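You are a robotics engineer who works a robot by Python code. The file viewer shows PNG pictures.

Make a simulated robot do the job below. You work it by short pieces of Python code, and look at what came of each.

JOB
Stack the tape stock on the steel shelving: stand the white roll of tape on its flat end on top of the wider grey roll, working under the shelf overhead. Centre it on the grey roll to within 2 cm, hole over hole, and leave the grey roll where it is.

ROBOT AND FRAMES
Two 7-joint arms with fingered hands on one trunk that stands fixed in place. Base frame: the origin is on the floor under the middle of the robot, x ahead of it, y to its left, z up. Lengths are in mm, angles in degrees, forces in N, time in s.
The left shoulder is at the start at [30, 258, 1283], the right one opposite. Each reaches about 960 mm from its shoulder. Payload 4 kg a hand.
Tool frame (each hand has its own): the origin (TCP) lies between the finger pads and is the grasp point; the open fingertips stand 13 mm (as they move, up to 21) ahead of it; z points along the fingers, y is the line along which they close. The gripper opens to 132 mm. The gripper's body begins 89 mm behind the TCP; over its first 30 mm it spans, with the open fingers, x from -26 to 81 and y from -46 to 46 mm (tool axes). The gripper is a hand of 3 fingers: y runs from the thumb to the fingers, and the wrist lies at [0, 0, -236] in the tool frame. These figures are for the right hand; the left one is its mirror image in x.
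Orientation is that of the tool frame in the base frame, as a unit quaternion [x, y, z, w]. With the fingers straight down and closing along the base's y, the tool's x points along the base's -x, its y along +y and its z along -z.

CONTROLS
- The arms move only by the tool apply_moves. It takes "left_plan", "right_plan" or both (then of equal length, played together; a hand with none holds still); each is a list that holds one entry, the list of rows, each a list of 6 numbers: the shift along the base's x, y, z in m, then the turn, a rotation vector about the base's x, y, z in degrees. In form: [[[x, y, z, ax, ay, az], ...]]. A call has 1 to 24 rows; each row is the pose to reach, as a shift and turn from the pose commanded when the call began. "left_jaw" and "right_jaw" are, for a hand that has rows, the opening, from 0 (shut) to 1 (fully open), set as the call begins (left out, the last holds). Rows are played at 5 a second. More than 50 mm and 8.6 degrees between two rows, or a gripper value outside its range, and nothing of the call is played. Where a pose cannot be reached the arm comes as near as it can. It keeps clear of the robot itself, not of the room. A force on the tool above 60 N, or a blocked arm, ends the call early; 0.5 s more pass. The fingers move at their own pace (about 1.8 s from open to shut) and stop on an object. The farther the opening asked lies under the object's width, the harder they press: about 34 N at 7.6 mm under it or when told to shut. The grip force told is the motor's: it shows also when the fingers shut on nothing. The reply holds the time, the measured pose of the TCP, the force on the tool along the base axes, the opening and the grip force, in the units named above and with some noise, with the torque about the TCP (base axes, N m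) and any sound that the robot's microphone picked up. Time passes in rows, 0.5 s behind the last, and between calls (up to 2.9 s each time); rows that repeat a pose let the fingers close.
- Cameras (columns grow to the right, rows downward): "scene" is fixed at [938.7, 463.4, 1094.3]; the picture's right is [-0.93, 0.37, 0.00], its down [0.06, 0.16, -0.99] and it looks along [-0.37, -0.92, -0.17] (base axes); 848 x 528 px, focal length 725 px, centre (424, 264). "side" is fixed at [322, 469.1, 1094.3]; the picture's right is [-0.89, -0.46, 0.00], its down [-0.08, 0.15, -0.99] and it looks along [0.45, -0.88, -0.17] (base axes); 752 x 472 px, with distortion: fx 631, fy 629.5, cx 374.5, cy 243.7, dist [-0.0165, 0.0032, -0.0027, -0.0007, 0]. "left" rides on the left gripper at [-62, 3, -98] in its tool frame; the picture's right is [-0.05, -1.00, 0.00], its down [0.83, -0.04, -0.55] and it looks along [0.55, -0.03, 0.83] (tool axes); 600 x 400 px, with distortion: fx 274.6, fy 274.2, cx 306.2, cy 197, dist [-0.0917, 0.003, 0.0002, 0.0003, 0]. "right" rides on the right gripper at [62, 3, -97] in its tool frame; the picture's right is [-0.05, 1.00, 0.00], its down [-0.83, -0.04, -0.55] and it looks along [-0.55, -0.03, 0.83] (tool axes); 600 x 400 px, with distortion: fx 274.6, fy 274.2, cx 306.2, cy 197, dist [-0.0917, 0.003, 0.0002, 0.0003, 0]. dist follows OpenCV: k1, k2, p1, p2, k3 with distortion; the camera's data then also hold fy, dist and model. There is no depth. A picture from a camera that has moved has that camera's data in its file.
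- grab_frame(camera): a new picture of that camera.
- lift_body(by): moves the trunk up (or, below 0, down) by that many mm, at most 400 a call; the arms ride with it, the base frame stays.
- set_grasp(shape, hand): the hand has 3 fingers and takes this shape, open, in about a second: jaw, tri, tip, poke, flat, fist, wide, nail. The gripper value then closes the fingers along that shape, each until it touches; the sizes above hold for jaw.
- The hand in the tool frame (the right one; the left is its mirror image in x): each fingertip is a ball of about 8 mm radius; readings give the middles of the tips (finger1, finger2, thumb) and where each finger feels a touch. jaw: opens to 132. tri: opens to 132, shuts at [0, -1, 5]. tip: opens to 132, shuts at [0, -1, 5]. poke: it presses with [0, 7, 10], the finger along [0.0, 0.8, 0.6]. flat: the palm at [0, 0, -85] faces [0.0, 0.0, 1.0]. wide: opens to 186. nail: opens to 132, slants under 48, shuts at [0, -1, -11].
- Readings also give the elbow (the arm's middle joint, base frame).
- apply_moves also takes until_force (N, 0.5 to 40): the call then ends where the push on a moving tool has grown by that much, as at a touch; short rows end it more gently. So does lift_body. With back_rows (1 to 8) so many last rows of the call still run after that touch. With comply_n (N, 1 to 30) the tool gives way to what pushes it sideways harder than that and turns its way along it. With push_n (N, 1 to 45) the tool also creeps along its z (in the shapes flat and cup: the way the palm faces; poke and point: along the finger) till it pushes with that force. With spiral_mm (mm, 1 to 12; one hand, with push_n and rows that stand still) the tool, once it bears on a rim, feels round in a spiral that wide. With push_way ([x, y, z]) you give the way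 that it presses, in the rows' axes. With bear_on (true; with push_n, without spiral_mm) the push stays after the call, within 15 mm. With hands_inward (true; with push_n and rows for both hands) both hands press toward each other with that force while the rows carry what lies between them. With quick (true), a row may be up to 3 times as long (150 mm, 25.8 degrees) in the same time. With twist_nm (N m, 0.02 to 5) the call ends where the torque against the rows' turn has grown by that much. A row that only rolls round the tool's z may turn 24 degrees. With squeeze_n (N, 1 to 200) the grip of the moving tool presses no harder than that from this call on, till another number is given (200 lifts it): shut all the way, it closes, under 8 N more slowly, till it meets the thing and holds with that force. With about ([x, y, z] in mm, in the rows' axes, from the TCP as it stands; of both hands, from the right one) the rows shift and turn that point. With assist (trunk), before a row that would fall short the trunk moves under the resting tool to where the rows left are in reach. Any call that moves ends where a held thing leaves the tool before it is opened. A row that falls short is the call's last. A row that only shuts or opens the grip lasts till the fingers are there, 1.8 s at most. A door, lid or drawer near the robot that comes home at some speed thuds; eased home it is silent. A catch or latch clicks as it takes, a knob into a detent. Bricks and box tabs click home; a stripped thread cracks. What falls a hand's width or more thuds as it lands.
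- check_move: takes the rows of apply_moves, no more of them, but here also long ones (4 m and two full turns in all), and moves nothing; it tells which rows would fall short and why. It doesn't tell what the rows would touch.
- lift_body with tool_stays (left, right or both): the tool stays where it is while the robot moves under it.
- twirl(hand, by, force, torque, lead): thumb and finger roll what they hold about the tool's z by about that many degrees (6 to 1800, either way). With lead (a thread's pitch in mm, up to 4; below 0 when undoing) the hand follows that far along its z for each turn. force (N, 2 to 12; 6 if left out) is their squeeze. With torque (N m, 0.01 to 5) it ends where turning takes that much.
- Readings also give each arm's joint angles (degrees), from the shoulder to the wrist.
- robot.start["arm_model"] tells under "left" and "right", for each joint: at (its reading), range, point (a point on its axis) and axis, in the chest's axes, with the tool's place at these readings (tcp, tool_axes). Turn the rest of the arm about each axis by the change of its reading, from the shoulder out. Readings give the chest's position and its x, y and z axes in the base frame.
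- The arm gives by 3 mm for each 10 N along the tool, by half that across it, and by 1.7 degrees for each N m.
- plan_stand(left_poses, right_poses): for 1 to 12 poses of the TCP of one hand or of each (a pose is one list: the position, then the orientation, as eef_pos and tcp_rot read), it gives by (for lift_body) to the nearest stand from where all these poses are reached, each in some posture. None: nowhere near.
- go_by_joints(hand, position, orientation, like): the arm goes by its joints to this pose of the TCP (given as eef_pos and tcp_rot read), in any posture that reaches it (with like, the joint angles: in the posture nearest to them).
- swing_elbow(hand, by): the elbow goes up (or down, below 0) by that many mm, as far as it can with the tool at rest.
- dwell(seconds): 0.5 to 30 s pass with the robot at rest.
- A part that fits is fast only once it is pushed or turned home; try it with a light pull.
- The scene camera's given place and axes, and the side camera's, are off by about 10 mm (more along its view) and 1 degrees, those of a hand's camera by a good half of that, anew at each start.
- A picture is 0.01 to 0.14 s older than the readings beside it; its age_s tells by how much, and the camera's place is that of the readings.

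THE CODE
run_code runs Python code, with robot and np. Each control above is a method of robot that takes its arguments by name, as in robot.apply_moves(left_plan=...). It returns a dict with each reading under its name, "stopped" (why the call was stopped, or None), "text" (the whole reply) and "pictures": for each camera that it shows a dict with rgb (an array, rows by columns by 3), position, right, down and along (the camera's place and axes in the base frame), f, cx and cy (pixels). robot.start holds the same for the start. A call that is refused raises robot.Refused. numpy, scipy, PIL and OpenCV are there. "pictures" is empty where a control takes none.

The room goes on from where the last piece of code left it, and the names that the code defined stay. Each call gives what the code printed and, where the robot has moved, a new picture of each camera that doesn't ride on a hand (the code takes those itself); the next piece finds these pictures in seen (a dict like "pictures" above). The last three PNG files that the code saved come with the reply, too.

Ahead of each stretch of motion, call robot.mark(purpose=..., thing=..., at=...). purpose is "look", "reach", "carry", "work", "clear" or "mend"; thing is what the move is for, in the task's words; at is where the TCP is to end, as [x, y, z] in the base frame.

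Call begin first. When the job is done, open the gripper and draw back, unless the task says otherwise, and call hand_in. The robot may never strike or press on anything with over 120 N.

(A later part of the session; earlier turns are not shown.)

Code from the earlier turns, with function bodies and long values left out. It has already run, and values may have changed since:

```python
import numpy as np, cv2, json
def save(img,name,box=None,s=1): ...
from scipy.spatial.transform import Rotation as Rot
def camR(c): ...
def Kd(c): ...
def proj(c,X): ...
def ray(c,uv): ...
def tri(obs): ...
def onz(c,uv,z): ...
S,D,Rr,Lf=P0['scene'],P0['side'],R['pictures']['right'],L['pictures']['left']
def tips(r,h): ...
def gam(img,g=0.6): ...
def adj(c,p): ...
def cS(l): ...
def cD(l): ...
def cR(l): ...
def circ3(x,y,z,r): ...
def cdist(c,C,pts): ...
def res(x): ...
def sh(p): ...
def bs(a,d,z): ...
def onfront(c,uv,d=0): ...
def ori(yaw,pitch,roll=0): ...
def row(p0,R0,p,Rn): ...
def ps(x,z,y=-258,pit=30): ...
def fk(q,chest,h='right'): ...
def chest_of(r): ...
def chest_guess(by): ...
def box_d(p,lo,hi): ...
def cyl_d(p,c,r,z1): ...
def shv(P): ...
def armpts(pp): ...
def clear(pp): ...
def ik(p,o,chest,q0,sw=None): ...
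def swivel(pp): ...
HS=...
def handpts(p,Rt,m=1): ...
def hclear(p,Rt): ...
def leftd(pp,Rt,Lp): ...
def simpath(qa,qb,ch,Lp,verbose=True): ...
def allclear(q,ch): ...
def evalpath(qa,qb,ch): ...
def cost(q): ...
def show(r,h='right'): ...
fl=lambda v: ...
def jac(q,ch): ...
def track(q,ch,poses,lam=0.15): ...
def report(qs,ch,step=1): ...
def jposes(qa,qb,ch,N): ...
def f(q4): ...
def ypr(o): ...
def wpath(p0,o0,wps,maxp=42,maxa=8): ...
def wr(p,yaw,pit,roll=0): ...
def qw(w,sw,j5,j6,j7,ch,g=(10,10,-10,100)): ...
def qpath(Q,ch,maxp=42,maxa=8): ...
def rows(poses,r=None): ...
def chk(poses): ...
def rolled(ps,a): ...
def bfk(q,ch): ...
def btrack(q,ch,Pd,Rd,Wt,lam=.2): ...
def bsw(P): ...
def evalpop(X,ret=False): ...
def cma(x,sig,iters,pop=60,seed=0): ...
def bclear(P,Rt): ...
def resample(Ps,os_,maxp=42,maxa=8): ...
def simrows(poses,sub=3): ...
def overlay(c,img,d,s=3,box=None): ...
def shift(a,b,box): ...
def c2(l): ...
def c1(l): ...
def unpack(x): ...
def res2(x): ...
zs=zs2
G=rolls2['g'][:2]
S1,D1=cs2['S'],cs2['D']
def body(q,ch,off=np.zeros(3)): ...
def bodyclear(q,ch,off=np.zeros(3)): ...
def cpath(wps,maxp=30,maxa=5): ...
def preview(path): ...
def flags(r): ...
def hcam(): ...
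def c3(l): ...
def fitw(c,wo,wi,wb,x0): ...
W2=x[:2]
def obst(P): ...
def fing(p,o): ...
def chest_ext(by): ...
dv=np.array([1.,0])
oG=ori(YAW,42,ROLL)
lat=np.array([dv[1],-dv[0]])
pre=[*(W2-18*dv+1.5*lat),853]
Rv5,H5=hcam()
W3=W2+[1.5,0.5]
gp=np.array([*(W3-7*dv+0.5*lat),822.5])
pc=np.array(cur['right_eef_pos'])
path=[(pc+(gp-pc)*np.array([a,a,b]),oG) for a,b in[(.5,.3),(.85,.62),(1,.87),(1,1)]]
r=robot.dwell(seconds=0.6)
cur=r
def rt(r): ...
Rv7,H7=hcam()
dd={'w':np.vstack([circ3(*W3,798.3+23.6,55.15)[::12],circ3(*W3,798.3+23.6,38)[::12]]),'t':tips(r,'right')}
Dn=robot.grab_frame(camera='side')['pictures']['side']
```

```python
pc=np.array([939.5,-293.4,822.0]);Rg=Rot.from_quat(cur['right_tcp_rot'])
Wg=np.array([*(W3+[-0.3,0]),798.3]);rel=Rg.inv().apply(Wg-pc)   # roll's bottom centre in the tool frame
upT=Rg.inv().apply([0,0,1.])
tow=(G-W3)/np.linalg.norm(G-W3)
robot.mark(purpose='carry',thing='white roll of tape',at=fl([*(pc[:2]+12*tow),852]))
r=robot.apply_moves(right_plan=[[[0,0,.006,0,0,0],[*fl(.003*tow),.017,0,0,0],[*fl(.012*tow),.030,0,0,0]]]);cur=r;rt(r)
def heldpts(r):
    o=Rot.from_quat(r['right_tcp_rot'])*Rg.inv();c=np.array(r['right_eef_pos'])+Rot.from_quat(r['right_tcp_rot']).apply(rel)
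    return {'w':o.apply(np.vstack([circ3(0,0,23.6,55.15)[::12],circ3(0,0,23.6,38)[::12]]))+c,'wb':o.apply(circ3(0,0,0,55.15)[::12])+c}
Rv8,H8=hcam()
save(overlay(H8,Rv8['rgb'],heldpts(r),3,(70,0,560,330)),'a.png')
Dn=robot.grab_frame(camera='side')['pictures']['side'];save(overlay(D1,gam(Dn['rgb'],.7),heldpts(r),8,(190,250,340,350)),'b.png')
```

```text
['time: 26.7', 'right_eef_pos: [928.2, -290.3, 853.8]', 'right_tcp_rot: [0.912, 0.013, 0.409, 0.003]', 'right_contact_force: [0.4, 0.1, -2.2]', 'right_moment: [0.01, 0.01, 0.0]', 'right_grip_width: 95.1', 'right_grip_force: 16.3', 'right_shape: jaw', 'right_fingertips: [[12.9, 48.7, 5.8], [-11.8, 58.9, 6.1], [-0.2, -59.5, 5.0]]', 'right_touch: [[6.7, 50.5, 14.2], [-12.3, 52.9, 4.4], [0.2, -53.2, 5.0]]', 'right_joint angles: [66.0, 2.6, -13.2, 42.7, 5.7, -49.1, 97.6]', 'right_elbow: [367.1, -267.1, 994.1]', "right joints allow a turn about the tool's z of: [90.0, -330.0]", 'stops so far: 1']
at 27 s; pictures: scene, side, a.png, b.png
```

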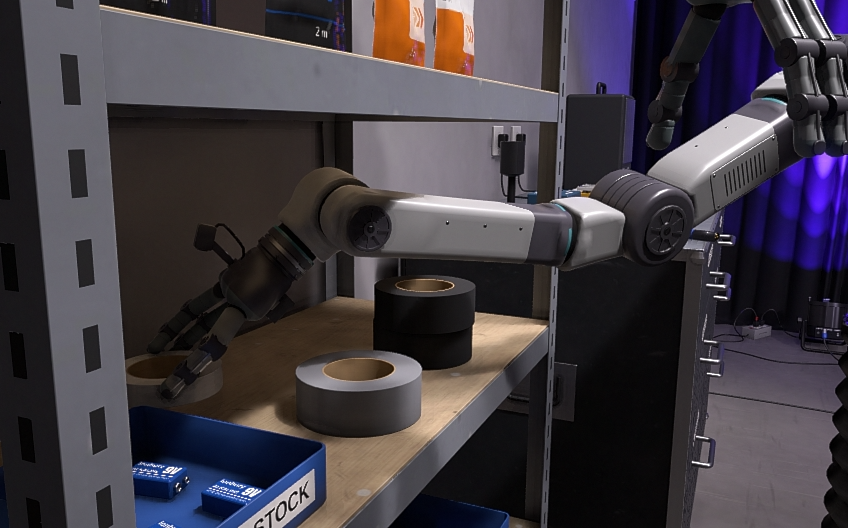

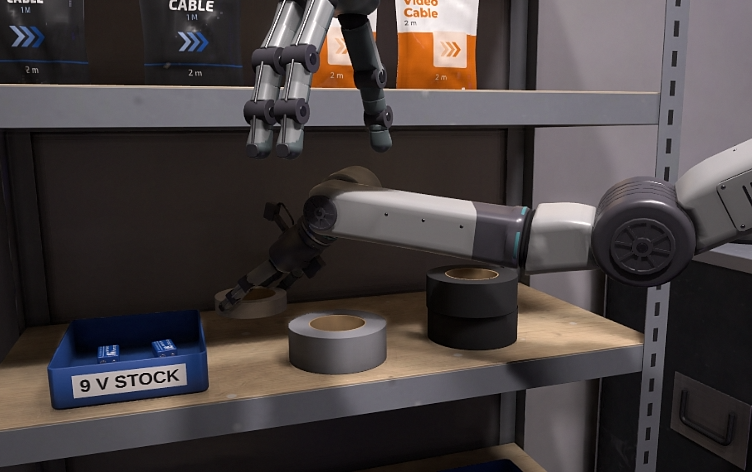

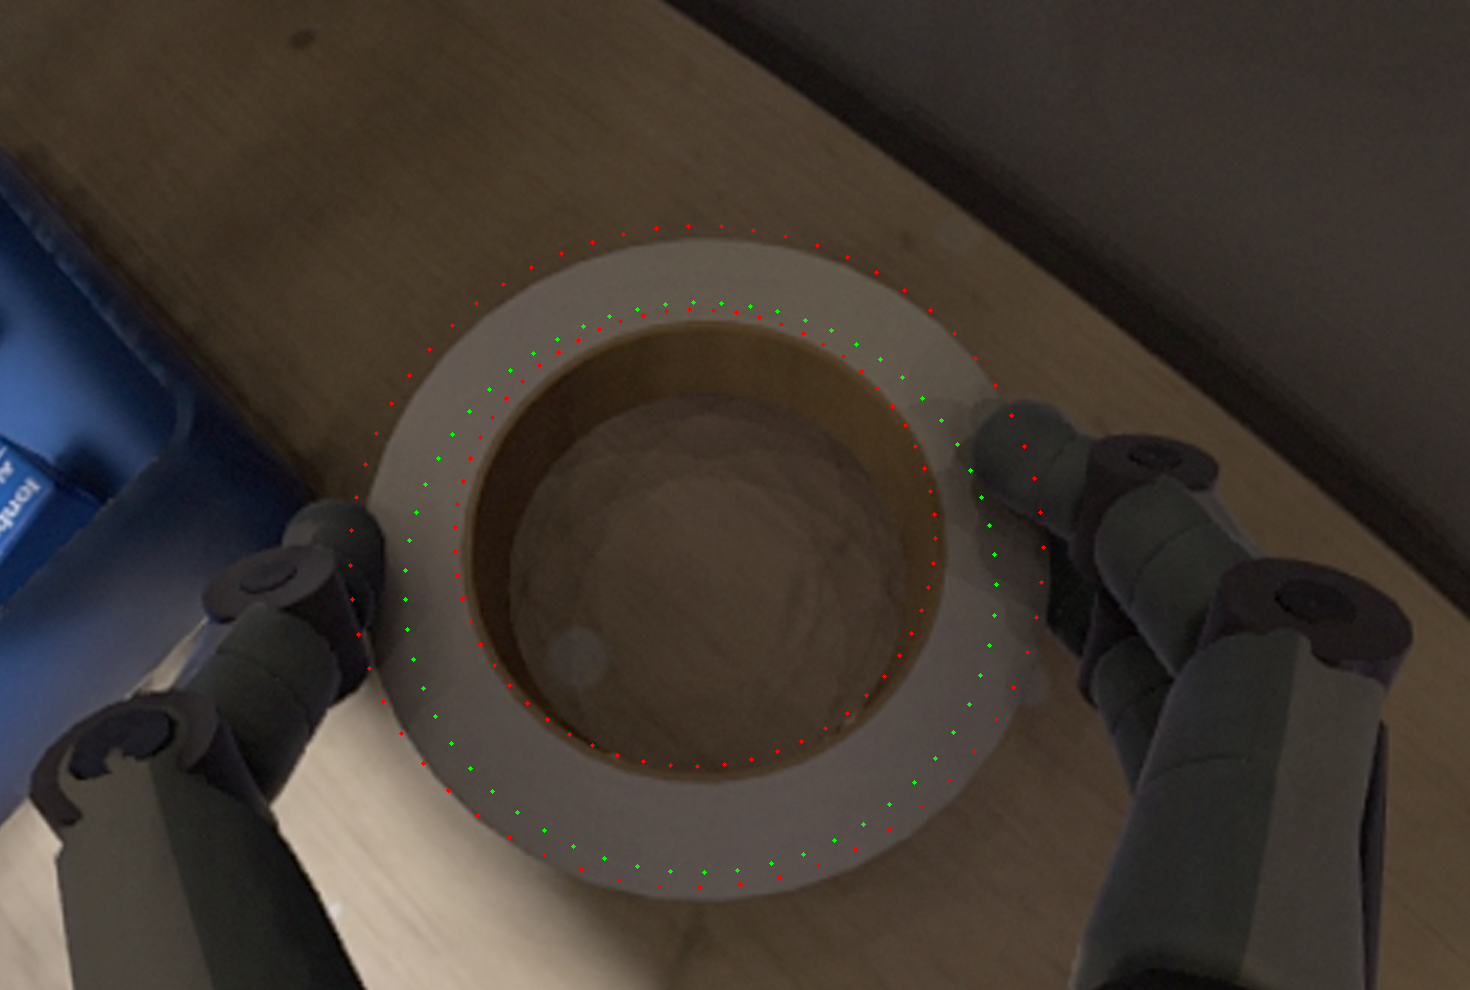

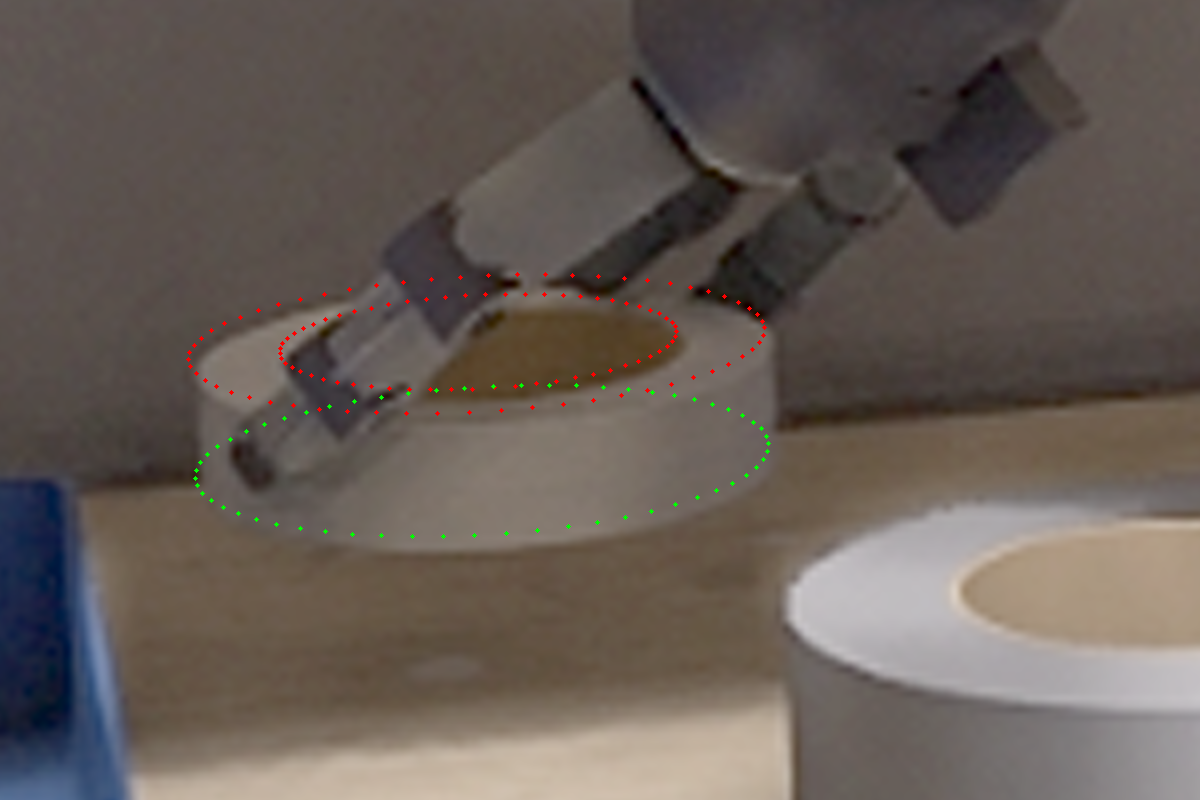

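```python
offxy=np.array([5.2,0.0]);T=G-offxy
pc=np.array(cur['right_eef_pos']);y_,p_,r_=ypr(Rg)
path=cpath([[*(pc[:2]+35*tow),874,y_,p_,r_],[*(pc[:2]+75*tow),882,y_,p_,r_],[*(T-25*tow),882,y_,p_,r_],[*T,880,y_,p_,r_]],24,5)
preview(path);msg=chk(path);print(msg)
for p,o in path: print(round(np.linalg.norm(p[:2]+offxy-G)-121),round(p[2]-870),fing(p,o))
Qs=simrows(path);off=pc-fk(np.array(cur['right_joint angles']),chest_of(cur))[0][7]
mn=min(min(v.min() for v in obst(X).values()) for q in Qs.reshape(-1,7) for X in body(q,chest_of(cur),off).values());print(mn)
if mn>20 and msg.startswith('every'):
    robot.mark(purpose='carry',thing='white roll of tape',at=fl([*T,870]))
    r=robot.apply_moves(right_plan=[rows(path)]);cur=r;rt(r)
    Rv9,H9=hcam()
    gd={'g':np.vstack([circ3(*G,zs+48,66)[::12],circ3(*G,zs+48,38)[::12]]),'gb':circ3(*G,zs,38)[::12]}
    save(overlay(H9,Rv9['rgb'],gd,3,(70,0,560,380)),'a.png')
    Dn=robot.grab_frame(camera='side')['pictures']['side'];save(overlay(D1,gam(Dn['rgb'],.9),{**heldpts(r),'g':gd['g']},8,(260,260,420,385)),'b.png')
    Sn=robot.grab_frame(camera='scene')['pictures']['scene'];save(overlay(S1,gam(Sn['rgb'],.9),{**heldpts(r),'g':gd['g']},7,(270,290,460,445)),'c.png')
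```

```text
[ 81. 252. 867.] [ 61.   3. -12.  53.   4. -55.  98.] -1 {'wrist': 'beam59', 'fore': 'beam60', 'elbow': 'beam126', 'under': 'grey57'}
[ 71. 234. 875.] [ 57.   3. -12.  61.   3. -59.  99.] 0 {'wrist': 'beam50', 'fore': 'beam50', 'elbow': 'post132', 'under': 'grey66'}
[ 61. 214. 881.] [ 53.   3. -11.  69.   2. -63.  99.] 1 {'wrist': 'beam42', 'fore': 'beam43', 'elbow': 'post136', 'under': 'grey71'}
[ 50. 194. 882.] [ 50.   2. -11.  75.   1. -66.  99.] 1 {'wrist': 'beam32', 'fore': 'beam37', 'elbow': 'shelf139', 'under': 'grey72'}
[ 39. 174. 882.] [ 46.   2. -11.  81.  -0. -68. 100.] 1 {'wrist': 'beam31', 'fore': 'beam37', 'elbow': 'shelf142', 'under': 'grey72'}
[ 28. 154. 882.] [ 42.   2. -11.  87.  -2. -71. 100.] 1 {'wrist': 'beam28', 'fore': 'beam37', 'elbow': 'shelf149', 'under': 'grey72'}
[ 18. 134. 882.] [ 39.   1. -12.  92.  -3. -73. 101.] 1 {'wrist': 'beam22', 'fore': 'beam43', 'elbow': 'shelf157', 'under': 'black73'}
[  7. 114. 882.] [ 36.   1. -12.  97.  -4. -74. 101.] 1 {'wrist': 'beam22', 'fore': 'beam55', 'elbow': 'shelf167', 'under': 'black66'}
[ -4.  94. 880.] [ 33.   0. -13. 101.  -5. -76. 101.] 1 {'wrist': 'beam25', 'fore': 'beam71', 'elbow': 'cab168', 'under': 'black62'}
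every row is in reach
59 -3 {'bin': 33, 'grey': 69, 'black': 175, 'back': 63}
38 5 {'bin': 46, 'grey': 65, 'black': 157, 'back': 82}
16 11 {'bin': 57, 'grey': 56, 'black': 139, 'back': 101}
-7 12 {'bin': 68, 'grey': 47, 'black': 121, 'back': 121}
-30 12 {'bin': 78, 'grey': 36, 'black': 103, 'back': 141}
-53 12 {'bin': 88, 'grey': 28, 'black': 87, 'back': 162}
-76 12 {'bin': 98, 'grey': 25, 'black': 73, 'back': 182}
-98 12 {'bin': 109, 'grey': 22, 'black': 61, 'back': 202}
-121 10 {'bin': 119, 'grey': 17, 'black': 51, 'back': 222}
21.435109174263744
['time: 28.9', 'right_eef_pos: [738.4, -234.0, 879.7]', 'right_tcp_rot: [0.913, 0.013, 0.408, 0.008]', 'right_contact_force: [1.0, 0.5, -2.4]', 'right_moment: [0.01, -0.05, 0.02]', 'right_grip_width: 95.1', 'right_grip_force: 15.5', 'right_shape: jaw', 'right_fingertips: [[12.9, 48.7, 5.8], [-11.8, 58.9, 6.1], [-0.2, -59.5, 5.0]]', 'right_touch: [[7.2, 51.1, 14.2], [-11.8, 52.7, 5.5], [-0.1, -53.7, 4.3]]', 'right_joint angles: [32.6, 0.4, -12.9, 101.2, -5.7, -75.6, 101.5]', 'right_elbow: [226.9, -255.4, 856.5]', "right joints allow a turn about the tool's z of: [40.0, -360.0]", 'stops so far: 1']
at 29 s; pictures: scene, side, a.png, b.png, c.png
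```

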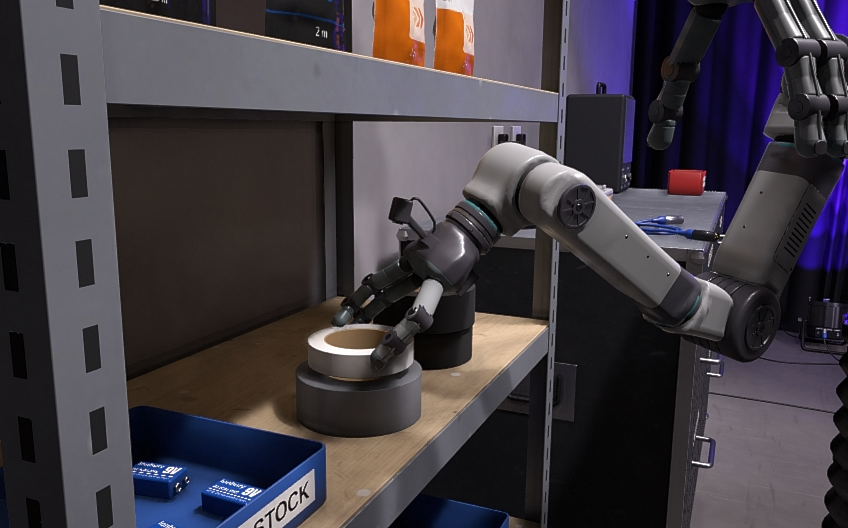

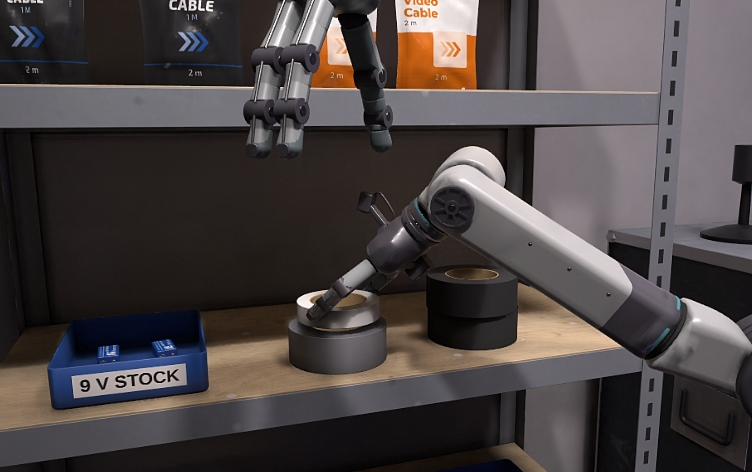

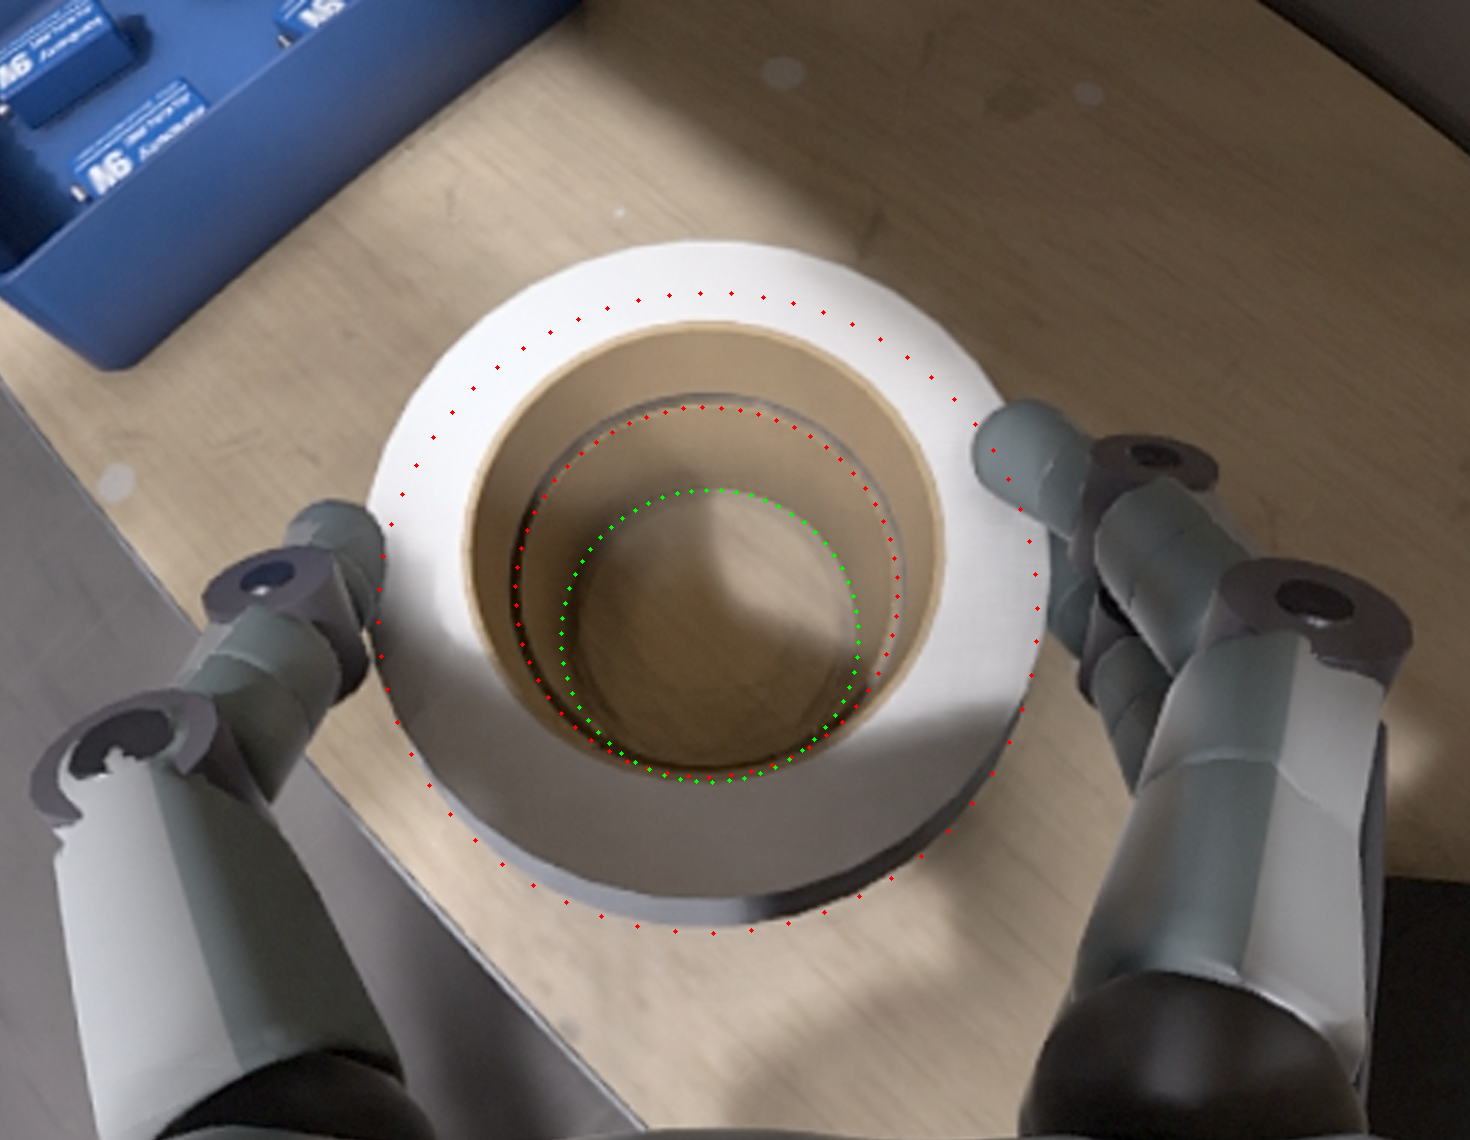

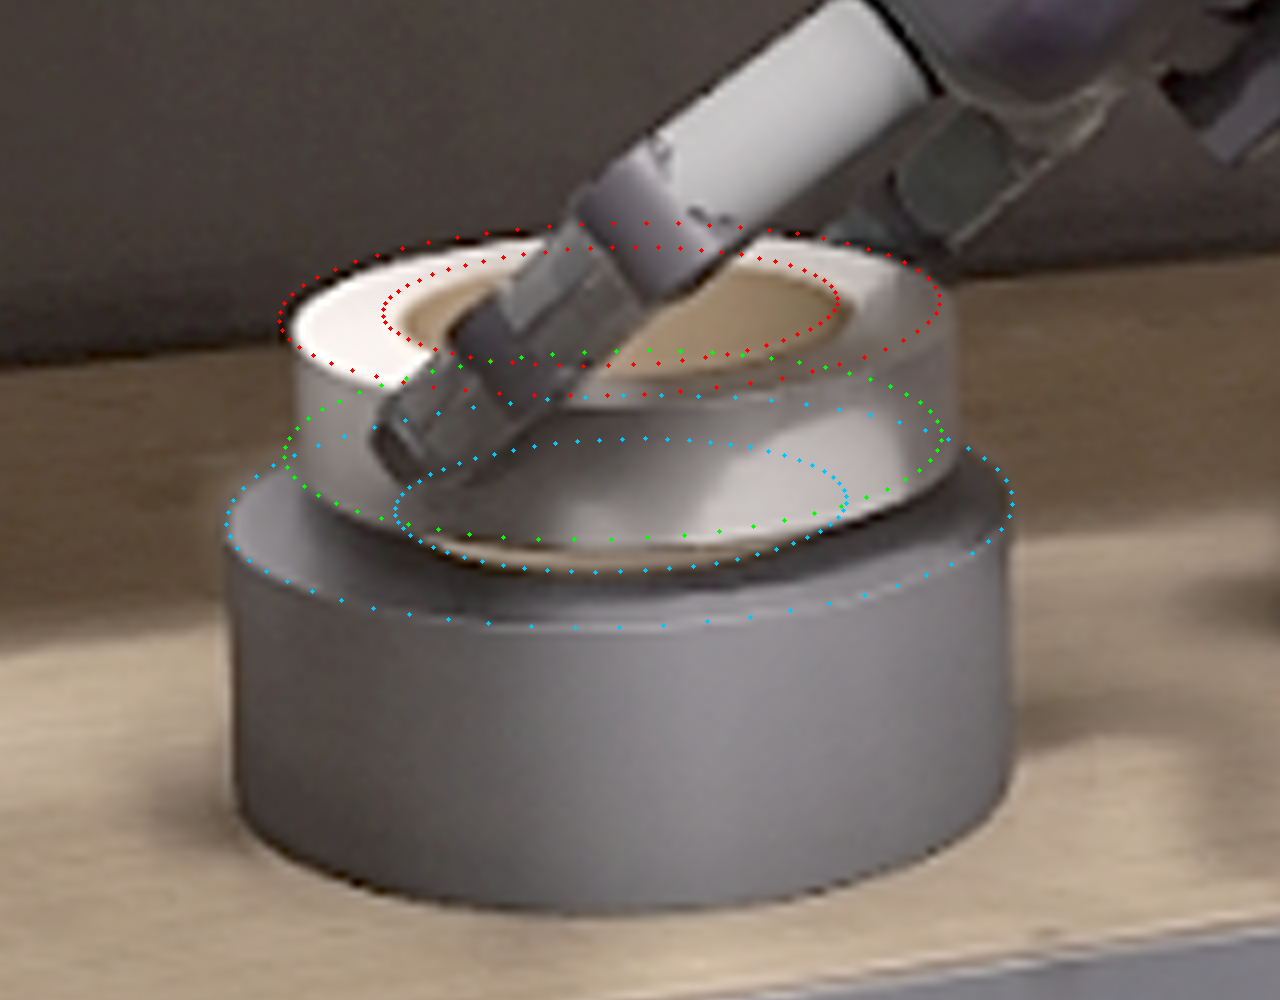

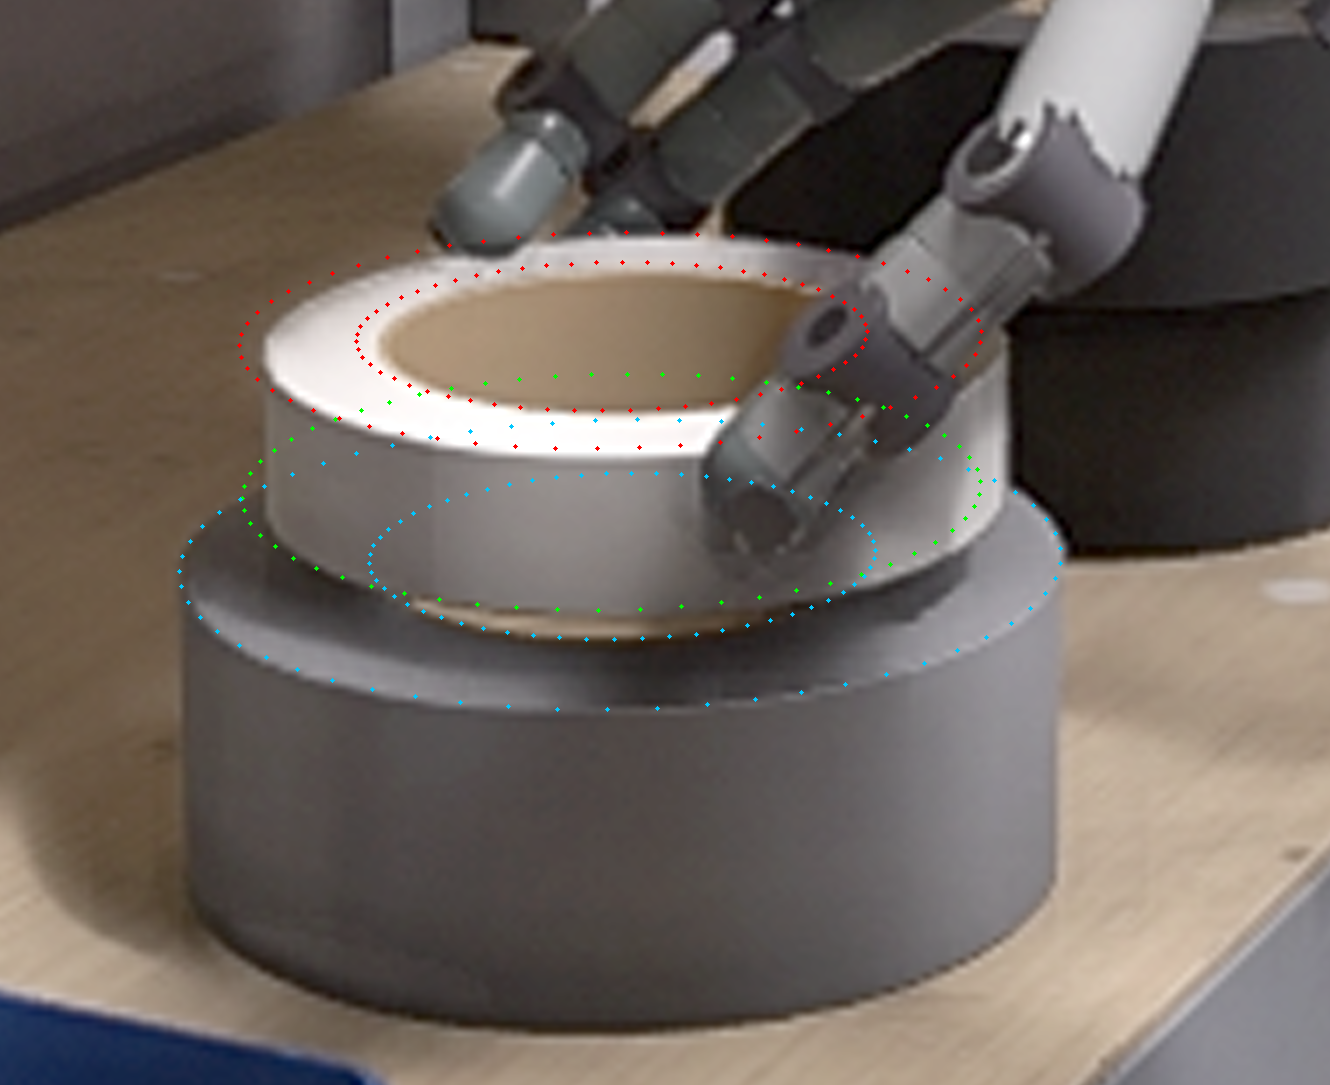

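```python
robot.mark(purpose='carry',thing='white roll of tape',at=fl([740,-234.3,871]))
r=robot.apply_moves(right_plan=[[[.001,-.0003,-.004,0,0,0],[.0016,-.0004,-.007,0,0,0],[.0016,-.0004,-.009,0,0,0],[.0016,-.0004,-.011,0,0,0],[.0016,-.0004,-.0125,0,0,0]]],until_force=3);cur=r;rt(r)
Dn=robot.grab_frame(camera='side')['pictures']['side'];save(gam(Dn['rgb'],.7),'b.png',(260,260,420,385),6)
Sn=robot.grab_frame(camera='scene')['pictures']['scene'];save(gam(Sn['rgb'],.7),'c.png',(270,290,460,445),6)
```

```text
['time: 30.5', 'right_eef_pos: [738.8, -234.3, 872.7]', 'right_tcp_rot: [0.913, 0.013, 0.408, 0.007]', 'right_contact_force: [-0.5, -0.6, -0.6]', 'right_moment: [0.08, -0.04, 0.0]', 'right_grip_width: 95.0', 'right_grip_force: 16.4', 'right_shape: jaw', 'right_fingertips: [[12.9, 48.7, 5.8], [-11.8, 58.9, 6.1], [-0.2, -59.5, 5.0]]', 'right_touch: [[7.3, 51.4, 14.1], [-11.3, 53.0, 4.8], [-0.3, -54.1, 5.3]]', 'right_joint angles: [32.2, 0.3, -12.8, 100.4, -5.7, -74.3, 101.4]', 'right_elbow: [221.8, -255.4, 853.8]', "right joints allow a turn about the tool's z of: [40.0, -360.0]", 'stops so far: 1', "stopped in row 5 (right hand): the force on the tool changed by as much as was asked; the commanded pose now lies on the row's line, as far along as the tool got"]
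at 30 s; pictures: scene, side, b.png, c.png
```

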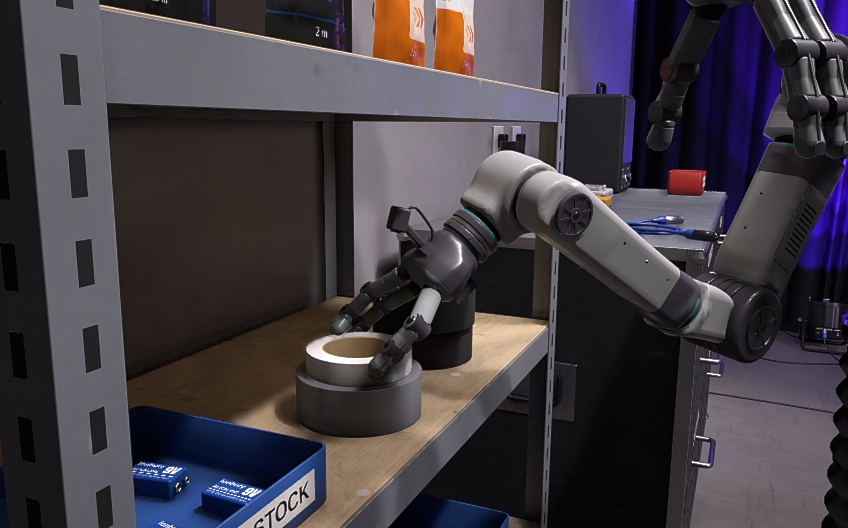

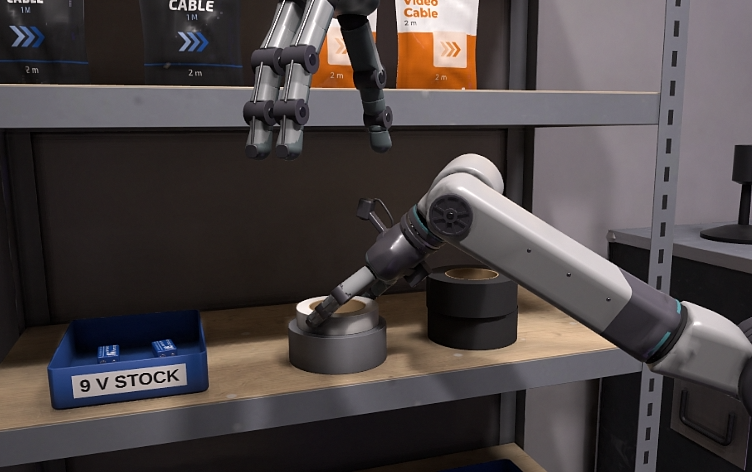

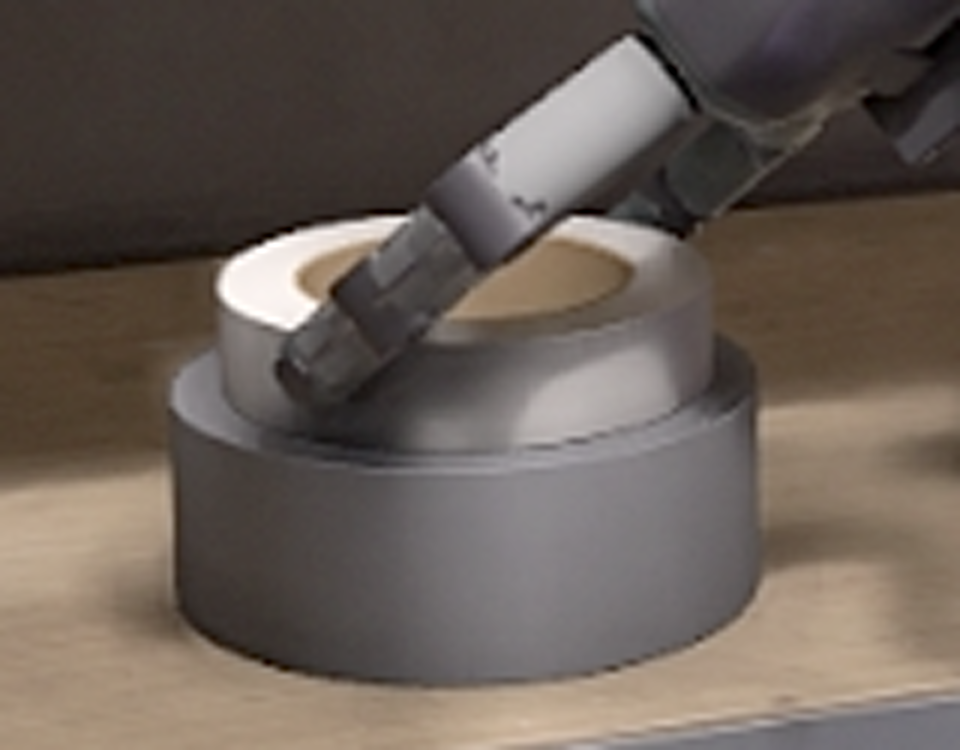

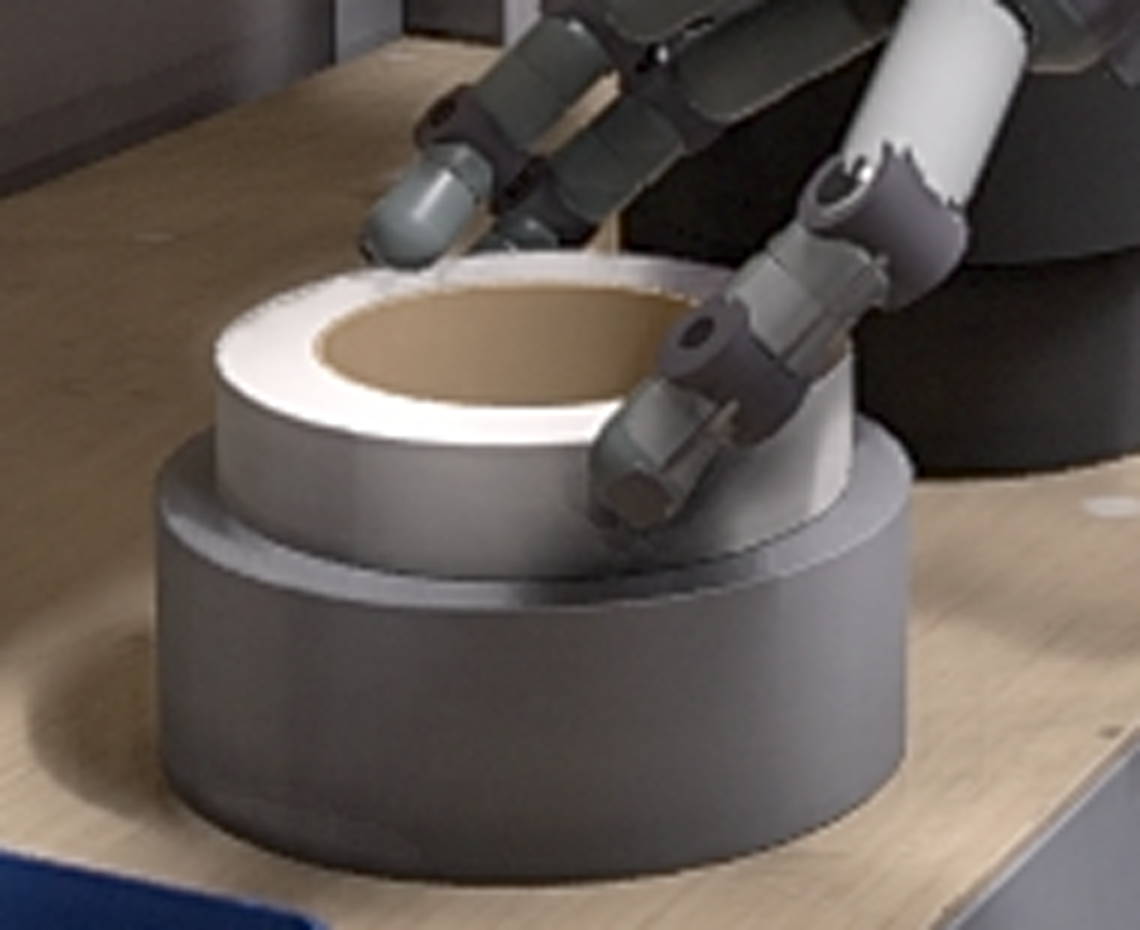

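```python
robot.mark(purpose='clear',thing='white roll of tape',at=fl(cur['right_eef_pos']))
r=robot.apply_moves(right_plan=[[[0,0,0,0,0,0]]],right_jaw=1);cur=r;rt(r)
pc=np.array(cur['right_eef_pos']);y_,p_,r_=ypr(Rot.from_quat(cur['right_tcp_rot']))
path=cpath([[pc[0]-22,pc[1],pc[2]+17,y_,p_-3,r_],[pc[0]-55,pc[1]+6,pc[2]+36,y_,p_-7,r_],[625,-190,922,y_,31,0],[580,-150,925,0,28,0]],30,5)
preview(path);print(chk(path))
for p,o in path:
    X=handpts(p,o.as_matrix());print(fing(p,o),'white',round((cyl_d(X,G,55.5,872)-HS[:,3]).min()))
```

```text
['time: 32.5', 'right_eef_pos: [739.5, -233.5, 869.3]', 'right_tcp_rot: [0.913, 0.014, 0.407, 0.008]', 'right_contact_force: [0.1, 0.3, 0.9]', 'right_mean force: [0.04, -0.19, -0.22]', 'right_moment: [0.0, 0.04, 0.0]', 'right_grip_width: 131.9', 'right_grip_force: 0.0', 'right_shape: jaw', 'right_fingertips: [[11.7, 73.9, 6.1], [-12.4, 74.5, 6.3], [0.0, -75.6, 4.2]]', 'right_joint angles: [32.2, 0.3, -12.9, 100.0, -5.8, -74.1, 101.5]', 'right_elbow: [226.0, -251.2, 854.5]', "right joints allow a turn about the tool's z of: [40.0, -360.0]", 'stops so far: 1']
[-19.  79. 887.] [ 28.   0. -13. 107.  -7. -74. 102.] 1 {'wrist': 'beam36', 'fore': 'beam90', 'elbow': 'cab152', 'under': 'black58'}
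[-33.  59. 901.] [ 24.   0. -14. 113.  -9. -74. 102.] 0 {'wrist': 'beam50', 'fore': 'beam109', 'elbow': 'cab141', 'under': 'black65'}
[-44.  35. 911.] [ 20.  -0. -16. 118. -12. -73. 103.] 0 {'wrist': 'beam72', 'fore': 'beam132', 'elbow': 'cab134', 'under': 'black79'}
[-50.   8. 918.] [ 17.  -2. -18. 122. -16. -73. 105.] -2 {'wrist': 'beam98', 'fore': 'beam159', 'elbow': 'cab136', 'under': 'black100'}
[-53. -20. 922.] [ 13.  -3. -21. 126. -20. -72. 106.] -3 {'wrist': 'beam126', 'fore': 'beam188', 'elbow': 'cab140', 'under': 'black124'}
[-56. -48. 924.] [  9.  -3. -25. 128. -25. -71. 108.] -5 {'wrist': 'beam156', 'fore': 'beam218', 'elbow': 'cab143', 'under': 'black148'}
[-56. -77. 925.] [  6.  -4. -28. 130. -30. -69. 110.] -7 {'wrist': 'beam186', 'fore': 'cab228', 'elbow': 'cab148', 'under': 'black174'}
every row is in reach
{'bin': 134, 'grey': 25, 'black': 40, 'back': 237} white 15
{'bin': 153, 'grey': 42, 'black': 30, 'back': 257} white 28
{'bin': 171, 'grey': 55, 'black': 31, 'back': 282} white 42
{'bin': 186, 'grey': 67, 'black': 42, 'back': 309} white 56
{'bin': 202, 'grey': 79, 'black': 55, 'back': 338} white 71
{'bin': 219, 'grey': 94, 'black': 73, 'back': 366} white 89
{'bin': 237, 'grey': 110, 'black': 95, 'back': 395} white 107
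at 33 s; pictures: scene, side
```

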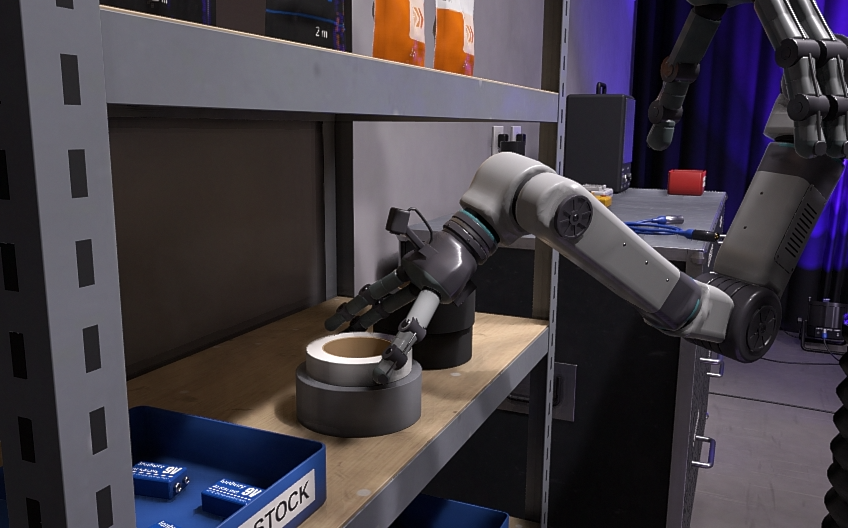

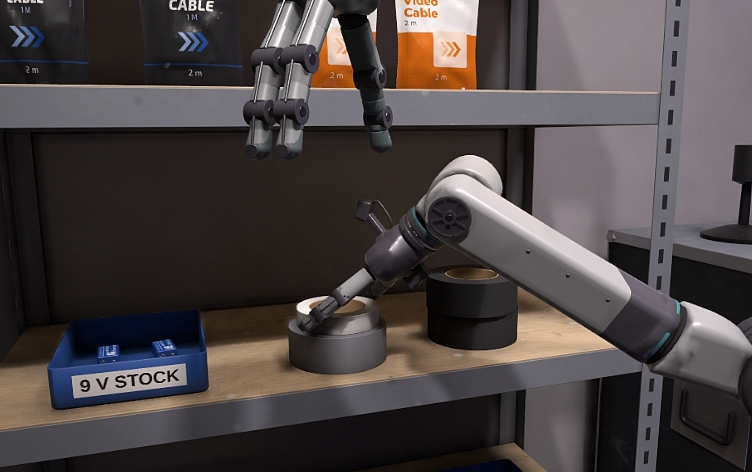

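```python
robot.mark(purpose='clear',thing='white roll of tape',at=fl(path[-1][0]))
r=robot.apply_moves(right_plan=[rows(path)]);cur=r;rt(r)
dd={'w':np.vstack([circ3(*G,zs+48+23.6,55.15)[::12],circ3(*G,zs+48+23.6,38)[::12]]),'g':circ3(*G,zs+48,66)[::12]}
Sn=robot.grab_frame(camera='scene')['pictures']['scene'];Dn=robot.grab_frame(camera='side')['pictures']['side'];Rv,H=hcam()
save(overlay(S1,Sn['rgb'],dd,6,(270,270,490,445)),'a.png');save(overlay(D1,Dn['rgb'],dd,6,(260,260,420,385)),'b.png');save(overlay(H,Rv['rgb'],dd,2),'c.png')
for nm,bx in [('grey',(290,395,425,440)),('black',(420,270,480,370)),('bin',(130,415,330,528)),('bags',(100,0,480,110))]: print(nm,shift(S['rgb'],Sn['rgb'],bx))
```

```text
['time: 34.5', 'right_eef_pos: [581.1, -152.2, 926.3]', 'right_tcp_rot: [0.858, -0.003, 0.514, -0.001]', 'right_contact_force: [0.8, -0.1, 0.1]', 'right_moment: [-0.01, -0.01, 0.02]', 'right_grip_width: 131.9', 'right_grip_force: 0.2', 'right_shape: jaw', 'right_fingertips: [[11.7, 73.9, 6.1], [-12.4, 74.5, 6.3], [0.0, -75.6, 4.2]]', 'right_joint angles: [5.5, -4.7, -28.0, 129.6, -29.9, -68.4, 109.9]', 'right_elbow: [70.0, -218.2, 818.9]', "right joints allow a turn about the tool's z of: [0.0, -360.0]", 'stops so far: 1']
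grey [0.54 0.51]
black [-0.03 -0.04]
bin [-0.    0.01]
bags [0.   0.01]
at 34 s; pictures: scene, side, a.png, b.png, c.png
```

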